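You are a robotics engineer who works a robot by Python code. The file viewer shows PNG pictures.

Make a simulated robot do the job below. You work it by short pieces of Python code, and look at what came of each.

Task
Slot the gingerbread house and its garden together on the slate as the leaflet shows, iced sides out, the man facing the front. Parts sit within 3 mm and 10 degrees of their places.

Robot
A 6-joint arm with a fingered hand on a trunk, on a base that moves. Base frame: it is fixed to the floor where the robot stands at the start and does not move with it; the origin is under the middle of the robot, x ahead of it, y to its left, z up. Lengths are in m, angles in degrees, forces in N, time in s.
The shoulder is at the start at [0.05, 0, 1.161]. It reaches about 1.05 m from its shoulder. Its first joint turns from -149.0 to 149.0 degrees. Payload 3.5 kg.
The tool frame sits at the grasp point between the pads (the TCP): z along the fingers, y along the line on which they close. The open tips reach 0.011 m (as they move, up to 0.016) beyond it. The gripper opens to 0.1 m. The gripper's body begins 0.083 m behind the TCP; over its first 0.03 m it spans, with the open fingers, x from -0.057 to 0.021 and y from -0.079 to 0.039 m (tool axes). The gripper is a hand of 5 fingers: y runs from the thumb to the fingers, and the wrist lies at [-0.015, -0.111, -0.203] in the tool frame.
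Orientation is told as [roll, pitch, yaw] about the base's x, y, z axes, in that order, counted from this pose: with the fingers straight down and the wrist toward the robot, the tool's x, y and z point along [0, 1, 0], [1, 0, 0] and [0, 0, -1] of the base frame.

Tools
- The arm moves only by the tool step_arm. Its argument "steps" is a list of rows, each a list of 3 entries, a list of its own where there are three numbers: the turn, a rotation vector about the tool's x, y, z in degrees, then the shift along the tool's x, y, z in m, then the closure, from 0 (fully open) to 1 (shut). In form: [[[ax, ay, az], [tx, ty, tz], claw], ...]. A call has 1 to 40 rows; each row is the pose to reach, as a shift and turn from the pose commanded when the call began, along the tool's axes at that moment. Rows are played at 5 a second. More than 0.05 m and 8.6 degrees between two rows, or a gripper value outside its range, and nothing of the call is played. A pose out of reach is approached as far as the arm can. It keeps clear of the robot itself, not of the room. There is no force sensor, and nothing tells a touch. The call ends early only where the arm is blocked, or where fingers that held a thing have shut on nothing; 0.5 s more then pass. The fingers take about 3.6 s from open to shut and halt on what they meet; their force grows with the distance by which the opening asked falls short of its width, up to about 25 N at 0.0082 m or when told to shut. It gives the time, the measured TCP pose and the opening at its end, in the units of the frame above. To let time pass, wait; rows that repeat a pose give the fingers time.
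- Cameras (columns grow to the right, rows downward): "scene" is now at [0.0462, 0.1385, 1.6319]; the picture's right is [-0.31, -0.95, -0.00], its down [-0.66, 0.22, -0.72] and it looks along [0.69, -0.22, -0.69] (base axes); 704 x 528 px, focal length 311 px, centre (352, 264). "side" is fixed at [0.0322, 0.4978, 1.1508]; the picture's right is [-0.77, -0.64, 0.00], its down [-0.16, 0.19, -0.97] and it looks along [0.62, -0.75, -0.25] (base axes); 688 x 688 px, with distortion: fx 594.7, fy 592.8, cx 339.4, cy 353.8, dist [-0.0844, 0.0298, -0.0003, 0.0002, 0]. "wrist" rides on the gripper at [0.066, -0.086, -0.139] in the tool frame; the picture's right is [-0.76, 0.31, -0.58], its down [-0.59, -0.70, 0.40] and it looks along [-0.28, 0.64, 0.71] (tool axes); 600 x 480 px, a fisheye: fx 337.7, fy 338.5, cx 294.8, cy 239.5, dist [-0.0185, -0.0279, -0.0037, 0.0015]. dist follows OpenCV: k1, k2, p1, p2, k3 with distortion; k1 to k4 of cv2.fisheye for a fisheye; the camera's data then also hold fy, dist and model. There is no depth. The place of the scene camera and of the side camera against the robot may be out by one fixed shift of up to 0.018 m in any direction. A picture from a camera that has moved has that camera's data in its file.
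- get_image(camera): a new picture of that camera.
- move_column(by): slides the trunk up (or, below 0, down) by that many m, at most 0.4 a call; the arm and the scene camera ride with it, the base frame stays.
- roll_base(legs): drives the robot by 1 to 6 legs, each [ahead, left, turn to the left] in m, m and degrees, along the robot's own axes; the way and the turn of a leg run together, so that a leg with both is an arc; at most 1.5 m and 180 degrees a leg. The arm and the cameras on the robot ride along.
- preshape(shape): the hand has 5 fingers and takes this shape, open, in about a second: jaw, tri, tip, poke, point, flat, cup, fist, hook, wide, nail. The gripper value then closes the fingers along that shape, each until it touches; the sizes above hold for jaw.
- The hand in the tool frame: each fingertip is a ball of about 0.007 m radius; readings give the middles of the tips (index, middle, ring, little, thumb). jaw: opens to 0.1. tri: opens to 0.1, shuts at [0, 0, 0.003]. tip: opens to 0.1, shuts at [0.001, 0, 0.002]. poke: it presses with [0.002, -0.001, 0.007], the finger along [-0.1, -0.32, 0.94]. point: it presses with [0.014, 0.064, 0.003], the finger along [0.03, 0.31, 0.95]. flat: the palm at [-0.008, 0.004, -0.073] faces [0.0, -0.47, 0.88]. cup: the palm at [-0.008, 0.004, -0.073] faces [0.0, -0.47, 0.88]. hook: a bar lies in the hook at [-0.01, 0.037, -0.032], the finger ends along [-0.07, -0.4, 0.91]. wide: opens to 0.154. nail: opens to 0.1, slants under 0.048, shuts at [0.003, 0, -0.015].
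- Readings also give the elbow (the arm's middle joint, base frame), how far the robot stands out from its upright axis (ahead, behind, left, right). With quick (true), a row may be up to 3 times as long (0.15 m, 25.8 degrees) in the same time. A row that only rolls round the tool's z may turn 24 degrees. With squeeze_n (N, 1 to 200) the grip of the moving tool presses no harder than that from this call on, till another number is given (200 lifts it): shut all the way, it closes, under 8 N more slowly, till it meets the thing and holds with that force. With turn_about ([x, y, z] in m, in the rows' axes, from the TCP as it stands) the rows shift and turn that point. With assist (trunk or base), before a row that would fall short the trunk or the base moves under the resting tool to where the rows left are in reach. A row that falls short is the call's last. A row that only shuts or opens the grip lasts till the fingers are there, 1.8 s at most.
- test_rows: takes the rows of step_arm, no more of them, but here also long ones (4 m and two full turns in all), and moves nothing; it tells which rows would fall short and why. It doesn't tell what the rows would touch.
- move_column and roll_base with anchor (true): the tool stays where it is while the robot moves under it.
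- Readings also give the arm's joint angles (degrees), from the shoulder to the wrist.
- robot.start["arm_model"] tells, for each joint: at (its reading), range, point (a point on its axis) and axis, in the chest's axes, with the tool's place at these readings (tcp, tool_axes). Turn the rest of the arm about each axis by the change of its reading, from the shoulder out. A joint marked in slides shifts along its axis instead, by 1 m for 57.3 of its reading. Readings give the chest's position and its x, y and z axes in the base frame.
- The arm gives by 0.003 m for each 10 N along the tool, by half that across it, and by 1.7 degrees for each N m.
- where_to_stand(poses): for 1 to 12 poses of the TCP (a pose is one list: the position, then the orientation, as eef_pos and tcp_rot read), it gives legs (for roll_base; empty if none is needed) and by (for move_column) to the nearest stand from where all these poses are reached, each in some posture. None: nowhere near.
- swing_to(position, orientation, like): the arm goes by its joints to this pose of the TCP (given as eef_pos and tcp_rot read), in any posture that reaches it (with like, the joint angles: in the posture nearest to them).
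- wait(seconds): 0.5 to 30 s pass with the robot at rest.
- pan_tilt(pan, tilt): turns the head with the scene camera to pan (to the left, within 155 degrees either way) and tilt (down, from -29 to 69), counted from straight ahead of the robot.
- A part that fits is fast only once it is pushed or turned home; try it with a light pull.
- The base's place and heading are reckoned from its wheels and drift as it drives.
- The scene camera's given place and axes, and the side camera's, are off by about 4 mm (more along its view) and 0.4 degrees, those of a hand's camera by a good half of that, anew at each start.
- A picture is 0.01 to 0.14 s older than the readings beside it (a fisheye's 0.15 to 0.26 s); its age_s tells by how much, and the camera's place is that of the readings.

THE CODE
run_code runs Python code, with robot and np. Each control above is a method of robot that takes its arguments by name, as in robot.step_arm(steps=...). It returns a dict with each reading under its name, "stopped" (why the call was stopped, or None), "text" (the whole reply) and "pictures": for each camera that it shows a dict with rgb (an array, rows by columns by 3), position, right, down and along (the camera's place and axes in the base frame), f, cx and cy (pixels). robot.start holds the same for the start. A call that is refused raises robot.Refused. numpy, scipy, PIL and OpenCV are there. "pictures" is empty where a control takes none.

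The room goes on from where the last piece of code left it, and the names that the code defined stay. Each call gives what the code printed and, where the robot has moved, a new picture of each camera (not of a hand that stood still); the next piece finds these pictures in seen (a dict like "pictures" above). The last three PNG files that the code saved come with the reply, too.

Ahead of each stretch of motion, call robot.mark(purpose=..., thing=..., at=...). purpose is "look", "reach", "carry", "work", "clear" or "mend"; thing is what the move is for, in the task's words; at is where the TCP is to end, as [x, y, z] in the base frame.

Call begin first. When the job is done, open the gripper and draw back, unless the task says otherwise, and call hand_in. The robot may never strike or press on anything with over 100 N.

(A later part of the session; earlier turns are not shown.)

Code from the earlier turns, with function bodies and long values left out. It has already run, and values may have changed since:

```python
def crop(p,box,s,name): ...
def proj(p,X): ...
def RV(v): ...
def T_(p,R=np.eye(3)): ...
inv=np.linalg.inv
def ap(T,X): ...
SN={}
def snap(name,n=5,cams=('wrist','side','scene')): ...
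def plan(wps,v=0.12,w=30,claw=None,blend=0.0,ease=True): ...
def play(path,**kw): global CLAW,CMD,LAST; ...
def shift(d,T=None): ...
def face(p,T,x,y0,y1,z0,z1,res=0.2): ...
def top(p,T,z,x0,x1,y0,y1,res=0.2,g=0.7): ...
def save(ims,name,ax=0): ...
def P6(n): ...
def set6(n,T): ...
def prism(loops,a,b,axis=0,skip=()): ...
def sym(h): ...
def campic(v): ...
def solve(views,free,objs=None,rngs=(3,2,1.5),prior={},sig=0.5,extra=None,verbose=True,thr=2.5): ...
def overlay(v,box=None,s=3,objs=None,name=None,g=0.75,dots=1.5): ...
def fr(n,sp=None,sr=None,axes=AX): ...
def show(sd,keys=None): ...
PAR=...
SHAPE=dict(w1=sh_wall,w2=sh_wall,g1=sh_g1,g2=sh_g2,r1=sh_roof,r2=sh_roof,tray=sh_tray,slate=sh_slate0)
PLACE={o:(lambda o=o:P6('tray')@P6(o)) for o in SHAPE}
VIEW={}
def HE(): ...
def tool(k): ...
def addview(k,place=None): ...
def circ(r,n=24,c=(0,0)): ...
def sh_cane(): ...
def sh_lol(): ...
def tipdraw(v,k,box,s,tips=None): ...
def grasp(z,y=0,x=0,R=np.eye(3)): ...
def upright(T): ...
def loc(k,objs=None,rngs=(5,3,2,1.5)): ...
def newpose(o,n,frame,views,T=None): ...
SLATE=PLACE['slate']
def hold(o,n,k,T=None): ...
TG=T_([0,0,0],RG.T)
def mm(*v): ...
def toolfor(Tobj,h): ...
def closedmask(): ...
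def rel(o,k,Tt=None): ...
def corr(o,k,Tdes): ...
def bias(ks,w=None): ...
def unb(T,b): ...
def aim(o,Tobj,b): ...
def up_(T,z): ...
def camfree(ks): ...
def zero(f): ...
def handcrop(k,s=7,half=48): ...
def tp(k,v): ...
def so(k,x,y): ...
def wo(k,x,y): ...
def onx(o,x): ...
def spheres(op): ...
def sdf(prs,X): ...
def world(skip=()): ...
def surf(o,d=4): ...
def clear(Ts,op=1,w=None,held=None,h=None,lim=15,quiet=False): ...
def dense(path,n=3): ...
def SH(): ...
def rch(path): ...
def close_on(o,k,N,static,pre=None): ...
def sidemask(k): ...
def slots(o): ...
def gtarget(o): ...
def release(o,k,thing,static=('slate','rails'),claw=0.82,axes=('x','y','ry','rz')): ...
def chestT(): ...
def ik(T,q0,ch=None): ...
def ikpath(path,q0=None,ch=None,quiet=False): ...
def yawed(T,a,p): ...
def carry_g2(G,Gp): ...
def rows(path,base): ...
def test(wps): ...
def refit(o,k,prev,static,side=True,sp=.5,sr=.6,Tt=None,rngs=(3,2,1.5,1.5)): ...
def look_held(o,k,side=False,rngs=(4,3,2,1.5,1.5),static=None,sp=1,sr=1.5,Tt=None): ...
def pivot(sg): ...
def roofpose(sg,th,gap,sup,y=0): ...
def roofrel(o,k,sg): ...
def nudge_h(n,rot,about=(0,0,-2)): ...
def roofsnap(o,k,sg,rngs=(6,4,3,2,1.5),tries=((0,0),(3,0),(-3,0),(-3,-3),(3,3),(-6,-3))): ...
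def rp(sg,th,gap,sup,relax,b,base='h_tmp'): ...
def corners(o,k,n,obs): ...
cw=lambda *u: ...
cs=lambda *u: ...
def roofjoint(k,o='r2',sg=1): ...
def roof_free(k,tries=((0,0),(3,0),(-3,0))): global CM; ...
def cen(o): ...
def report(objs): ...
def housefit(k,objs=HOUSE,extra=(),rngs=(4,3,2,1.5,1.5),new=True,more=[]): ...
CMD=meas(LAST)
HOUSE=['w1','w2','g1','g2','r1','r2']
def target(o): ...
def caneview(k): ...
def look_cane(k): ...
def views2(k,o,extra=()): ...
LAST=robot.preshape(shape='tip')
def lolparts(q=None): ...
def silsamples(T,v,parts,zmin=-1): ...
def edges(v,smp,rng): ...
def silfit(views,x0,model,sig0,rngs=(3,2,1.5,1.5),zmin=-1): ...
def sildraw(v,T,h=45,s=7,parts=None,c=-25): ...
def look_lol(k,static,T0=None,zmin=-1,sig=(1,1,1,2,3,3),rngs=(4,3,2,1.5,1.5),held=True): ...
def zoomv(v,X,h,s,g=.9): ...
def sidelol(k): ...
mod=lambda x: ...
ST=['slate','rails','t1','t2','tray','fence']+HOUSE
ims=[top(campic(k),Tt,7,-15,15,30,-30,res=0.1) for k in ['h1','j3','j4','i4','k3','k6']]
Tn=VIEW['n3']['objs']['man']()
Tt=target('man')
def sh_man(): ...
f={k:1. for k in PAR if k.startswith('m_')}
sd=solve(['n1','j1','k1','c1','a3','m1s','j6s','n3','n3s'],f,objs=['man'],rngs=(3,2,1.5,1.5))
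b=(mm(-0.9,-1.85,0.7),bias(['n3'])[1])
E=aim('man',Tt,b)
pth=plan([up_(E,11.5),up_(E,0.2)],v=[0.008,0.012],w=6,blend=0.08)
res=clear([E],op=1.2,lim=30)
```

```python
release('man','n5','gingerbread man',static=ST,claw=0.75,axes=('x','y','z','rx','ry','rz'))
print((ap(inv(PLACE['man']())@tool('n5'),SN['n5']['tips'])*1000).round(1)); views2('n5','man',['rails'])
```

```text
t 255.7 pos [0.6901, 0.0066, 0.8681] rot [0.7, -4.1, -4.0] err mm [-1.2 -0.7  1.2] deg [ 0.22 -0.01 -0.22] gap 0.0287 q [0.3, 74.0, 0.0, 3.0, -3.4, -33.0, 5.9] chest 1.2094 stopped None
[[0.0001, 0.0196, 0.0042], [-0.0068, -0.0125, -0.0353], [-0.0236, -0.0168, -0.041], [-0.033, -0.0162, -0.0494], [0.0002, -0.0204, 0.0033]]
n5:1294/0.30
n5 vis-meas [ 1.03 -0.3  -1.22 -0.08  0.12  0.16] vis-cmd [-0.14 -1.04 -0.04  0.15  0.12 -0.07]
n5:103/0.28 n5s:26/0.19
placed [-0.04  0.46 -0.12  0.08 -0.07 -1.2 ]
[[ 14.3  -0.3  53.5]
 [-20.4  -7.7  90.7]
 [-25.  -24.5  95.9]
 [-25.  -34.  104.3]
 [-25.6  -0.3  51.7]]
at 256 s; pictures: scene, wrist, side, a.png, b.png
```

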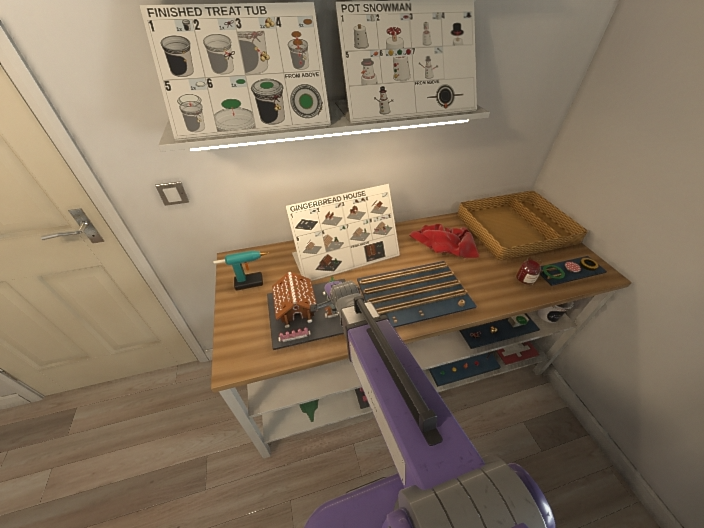

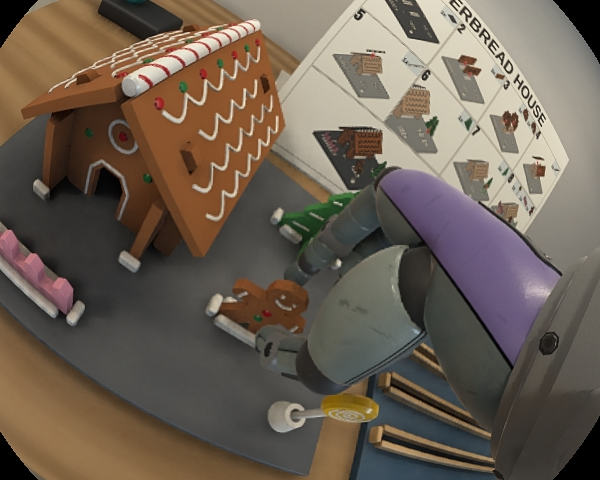

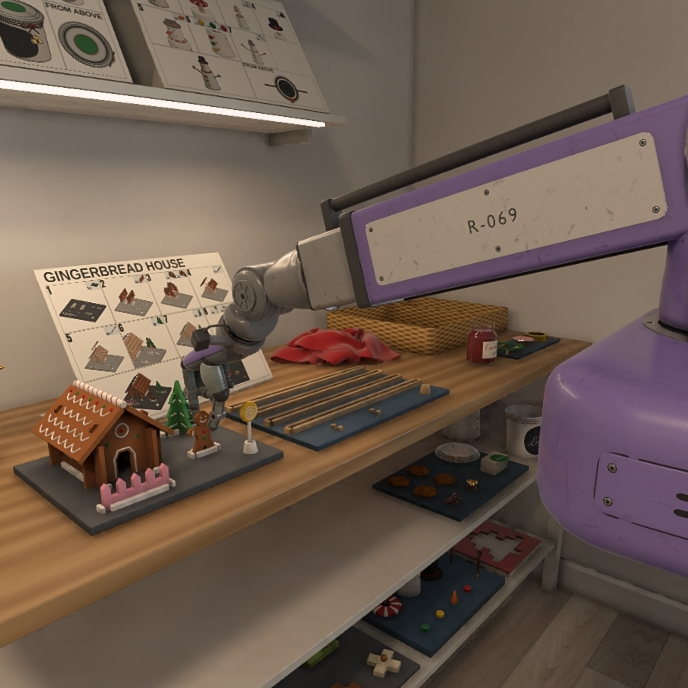

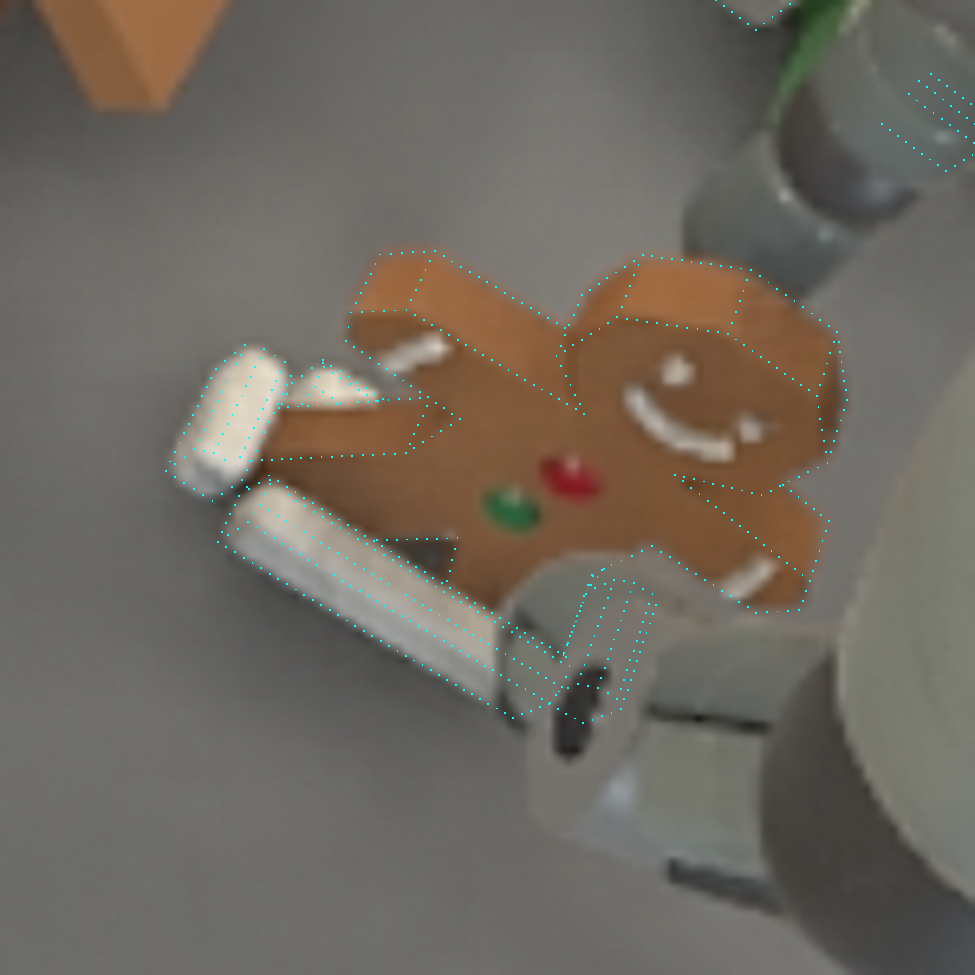

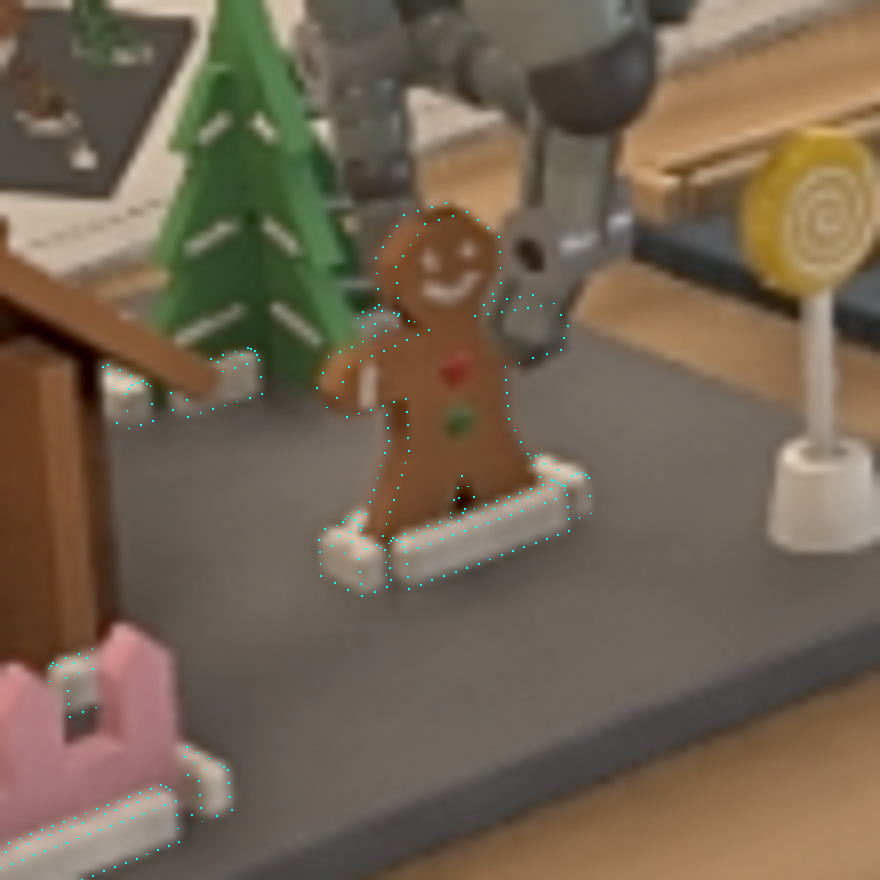

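```python
F=T_([0.665,-0.13,1.02],CMD[:3,:3])
pth=plan([shift(mm(3,0,30)),(shift(mm(0,-4,70)),0.7),(F,0.0)],v=[0.06,0.1,0.065],w=30,blend=0.2); rch(pth); res=clear(dense(pth),op=1.8,lim=25); assert test(pth) and all(v[0]>1 for v in res.values())
robot.mark(purpose='clear',thing='gingerbread house and its garden',at=F[:3,3].tolist())
play(pth)
snap('o1'); addview('o1'); VIEW['o1s']['mask']=sidemask('o1')
PL=HOUSE+['t1','t2','fence','man']
loc('o1',objs=['slate','rails','tray']+PL)
vs=['o1','o1s','n5']
for o in PL: newpose(o,'F'+o,SLATE,vs)
f=camfree(['o1','n5']); pr=zero(f)
for o in PL: f.update(fr('F'+o,1,1))
sd=solve(vs,f,objs=['slate','rails','tray']+PL,rngs=(3,2,1.5,1.5),prior=pr); report(PL)
T0=target('lol'); mod=lambda x:(T0@T_(np.array(x[:3])/1000,RV(np.array(x[3:]))),lolparts())
x=silfit(vs,np.zeros(6),mod,np.array([2,2,1,2,2,4]),zmin=-.04,rngs=(3,2,1.5,1.5))
caneview('o1')
crop(SN['o1']['side'],(0,360,300,540),4.5,'b.png')
overlay('o1',(0,120,340,440),3.4,objs=PL,name='c.png')
```

```text
L 0.505 0.533 j5 33.5 50.7 n 18
clear 54 {'man': (3.1, 'i3.0', 0), 'lol': (23.3, 'r2.0', 0)}
every row is in reach
t 259.9 pos [0.6639, -0.1326, 1.0209] rot [0.6, -3.9, -4.0] err mm [-1.1 -2.6  0.9] deg [ 0.14  0.2  -0.23] gap 0.0997 q [16.2, 90.7, 0.0, 1.4, 11.0, -50.9, -15.9] chest 1.2094 stopped None
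o1:908/0.26
o1 vis-meas [ 0.24  0.44 -0.75  0.1  -0.08  0.21] vis-cmd [-0.86 -2.16  0.15  0.23  0.12 -0.02]
o1:905/0.23 o1s:1069/0.18 n5:1393/0.21
w1     centre off [-0.05 -0.94  0.7 ] |1.17| rot [ 0.18 -0.   -0.12]
w2     centre off [-0.02 -0.35  0.19] |0.39| rot [0.07 0.02 0.19]
g1     centre off [-0.3  -1.37  0.01] |1.41| rot [ 0.17 -0.21  0.02]
g2     centre off [-0.72 -1.2   0.18] |1.41| rot [ 0.15 -0.55 -0.11]
r1     centre off [-0.17 -1.39  0.05] |1.40| rot [ 0.5  -0.17  0.1 ]
r2     centre off [ 0.18 -0.81  0.07] |0.83| rot [0.04 0.14 0.18]
t1     centre off [-0.36 -0.1  -0.35] |0.51| rot [ 0.16  0.09 -0.38]
t2     centre off [-0.47 -0.22 -0.56] |0.77| rot [-0.89  0.21  0.76]
fence  centre off [-0.06  0.24 -0.6 ] |0.65| rot [0.22 0.05 0.24]
man    centre off [ 0.13  0.24 -0.28] |0.39| rot [ 0.19  0.08 -1.16]
{'o1': (53, 0.19), 'o1s': (47, 0.13), 'n5': (82, 0.1)}
[ 0.04 -0.58  0.59  0.8   0.65  0.35] [0.05 0.08 0.1  0.41 0.19 0.33]
o1 cam in cane frame [-192.  189.  238.] -38.93922158625901
o1s cam in cane frame [345. 756. 250.] 54.086247339603965
at 260 s; pictures: scene, wrist, side, a.png, b.png, c.png
```

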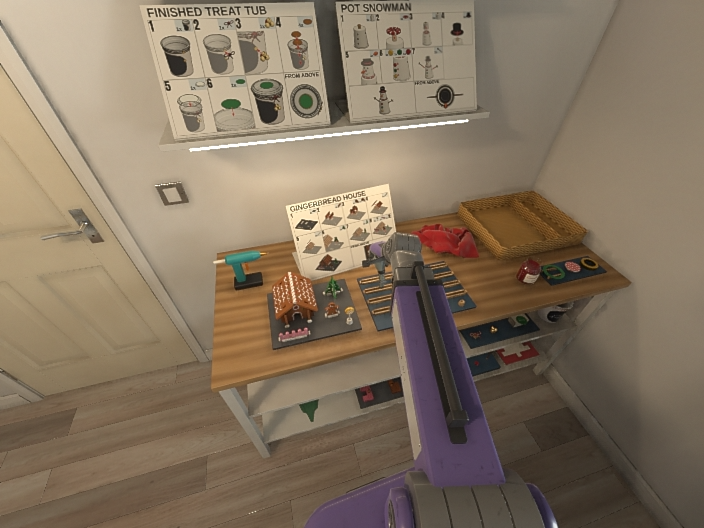

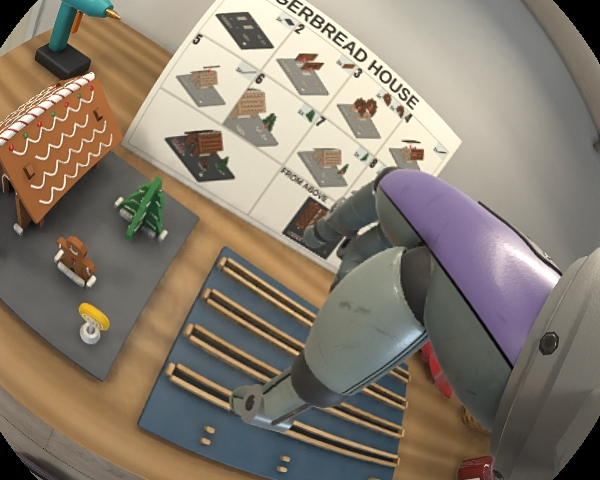

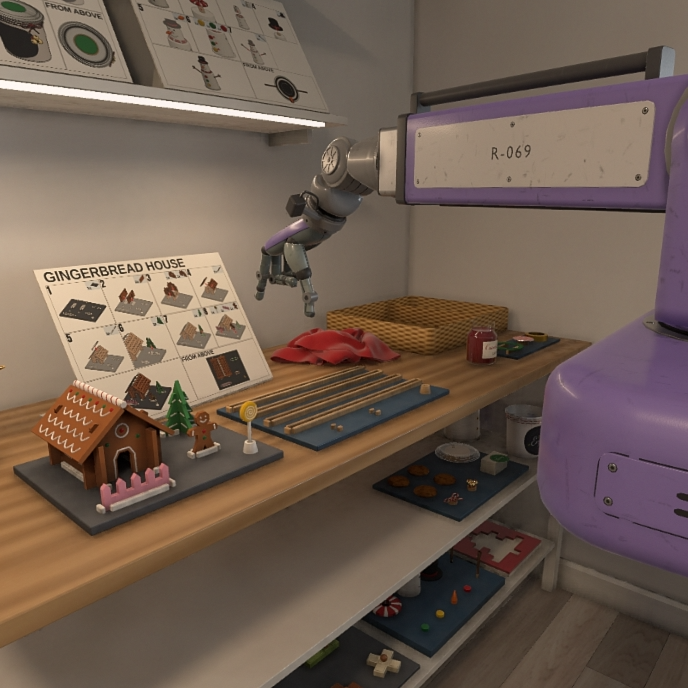

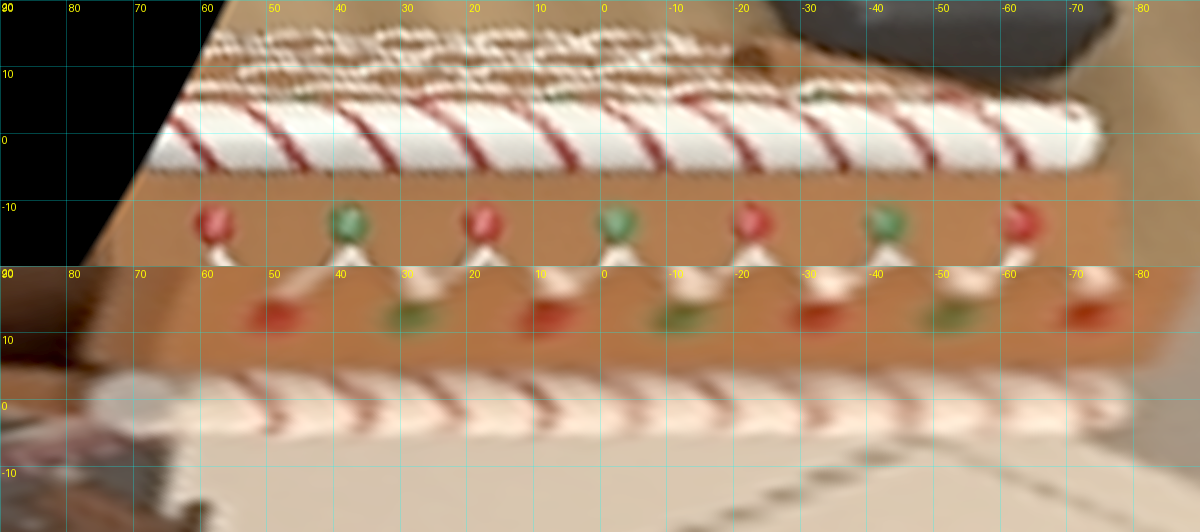

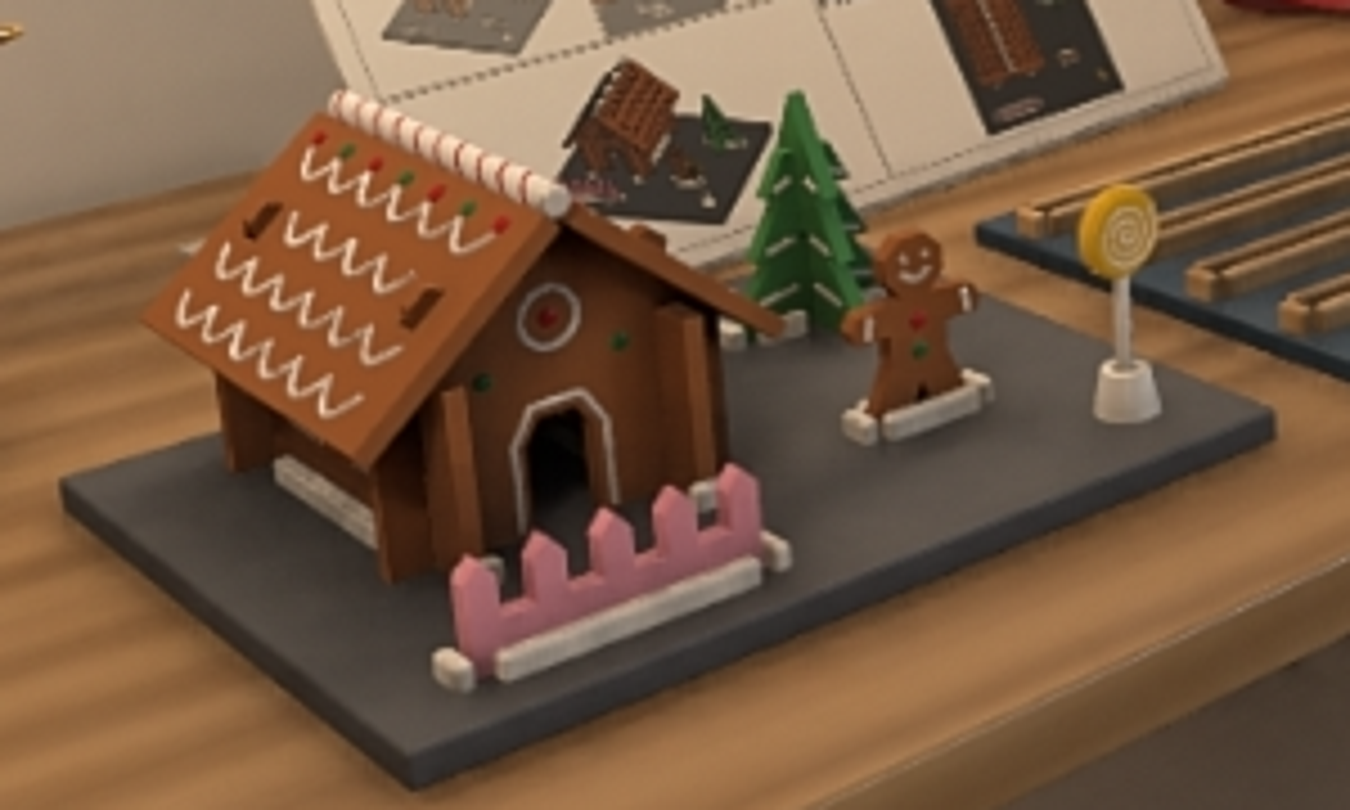

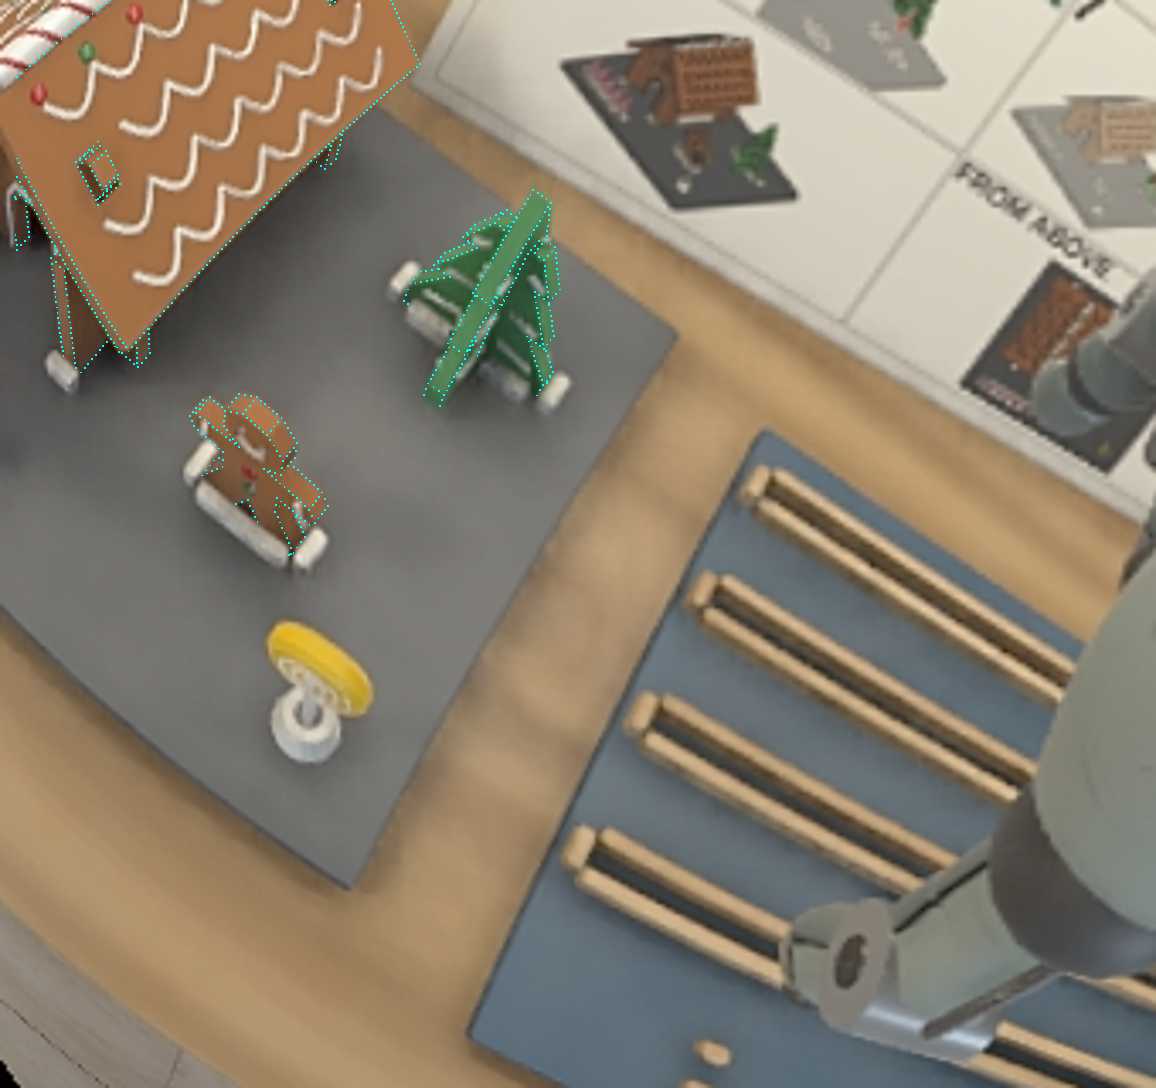

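```python
ims=[]
for o in ['w1','w2','g2']:
    best=[]
    for k in VIEW:
        if k[0] in 'abcs' or (o=='g2' and k[0] in 'de'): continue
        p=campic(k); T=PLACE[o](); X=ap(T,mm(-3.3,0,30)); u=proj(p,X)[0]; c=ap(inv(T),p['position'])-mm(0,0,30); hh,ww=p['rgb'].shape[:2]; m=VIEW[k].get('mask')
        if 10<u[0]<ww-10 and 10<u[1]<hh-10 and (m is None or not m[int(u[1]),int(u[0])]) and (o=='g2' or k[0] in 'de' or k in('f1','f2')): best.append((c[0]/np.linalg.norm(c),k))
    best.sort(); print(o,[(round(float(a),2),k) for a,k in best[:3]])
    ims.append(np.concatenate([face(campic(k),PLACE[o](),-3.3,80,-80,0,100,res=0.3) for a,k in best[:2]],1))
save(ims,'a.png')
save([campic('s0')['rgb'][240:560,:600],campic('o1s')['rgb'][240:560,:600]],'b.png')
```

```text
w1 [(-0.35, 'd1s'), (-0.35, 'd2s'), (-0.35, 'd3s')]
w2 [(0.24, 'e4'), (0.24, 'e3'), (0.26, 'e5')]
g2 [(-0.09, 'g3'), (-0.06, 'g4'), (-0.04, 'g6')]
at 260 s; pictures: a.png, b.png
```

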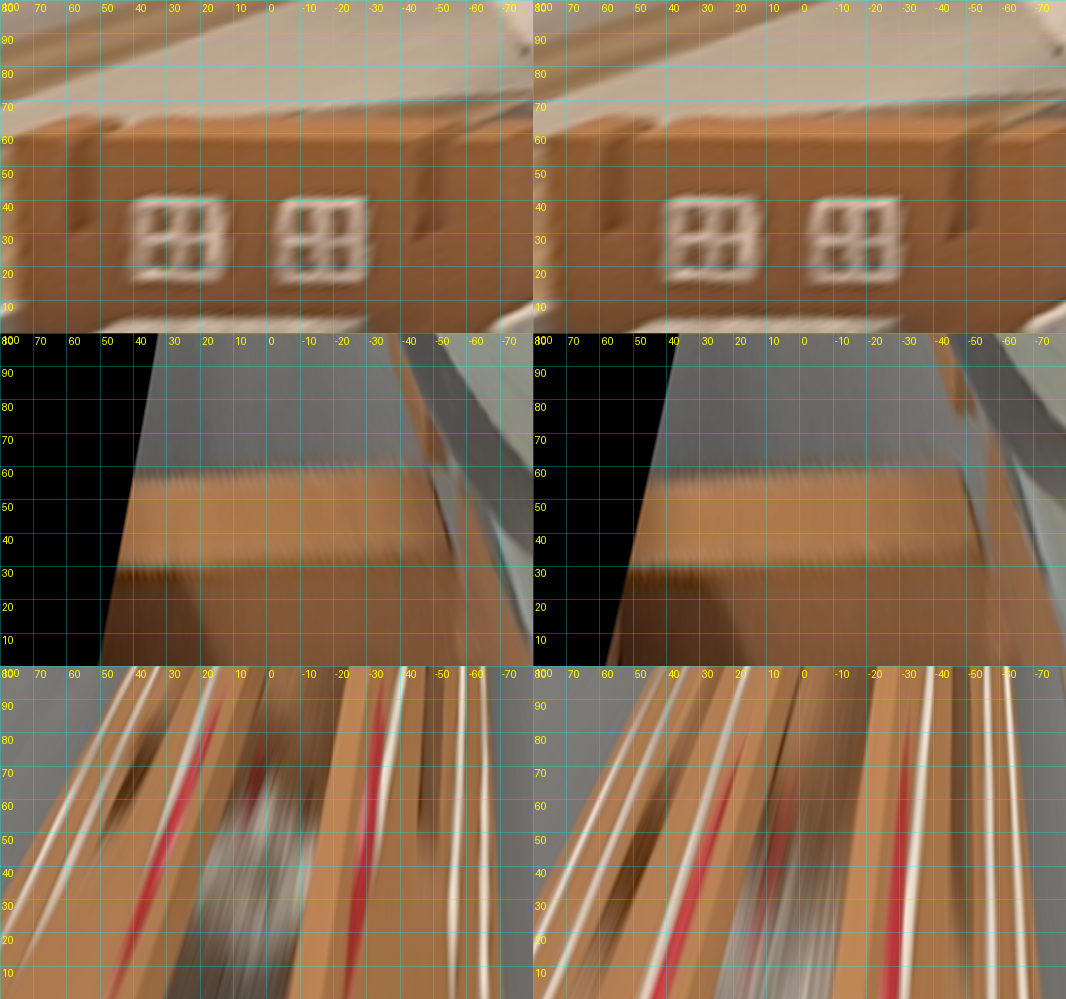

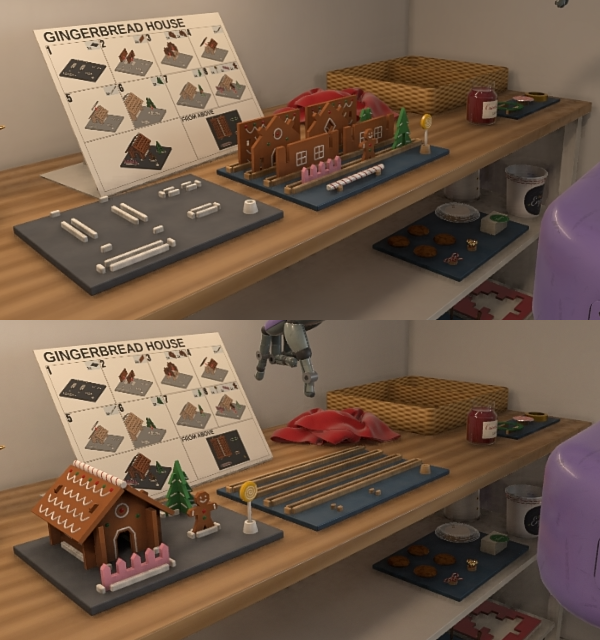

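Request:
hand_in()

```text
Handed in.
```

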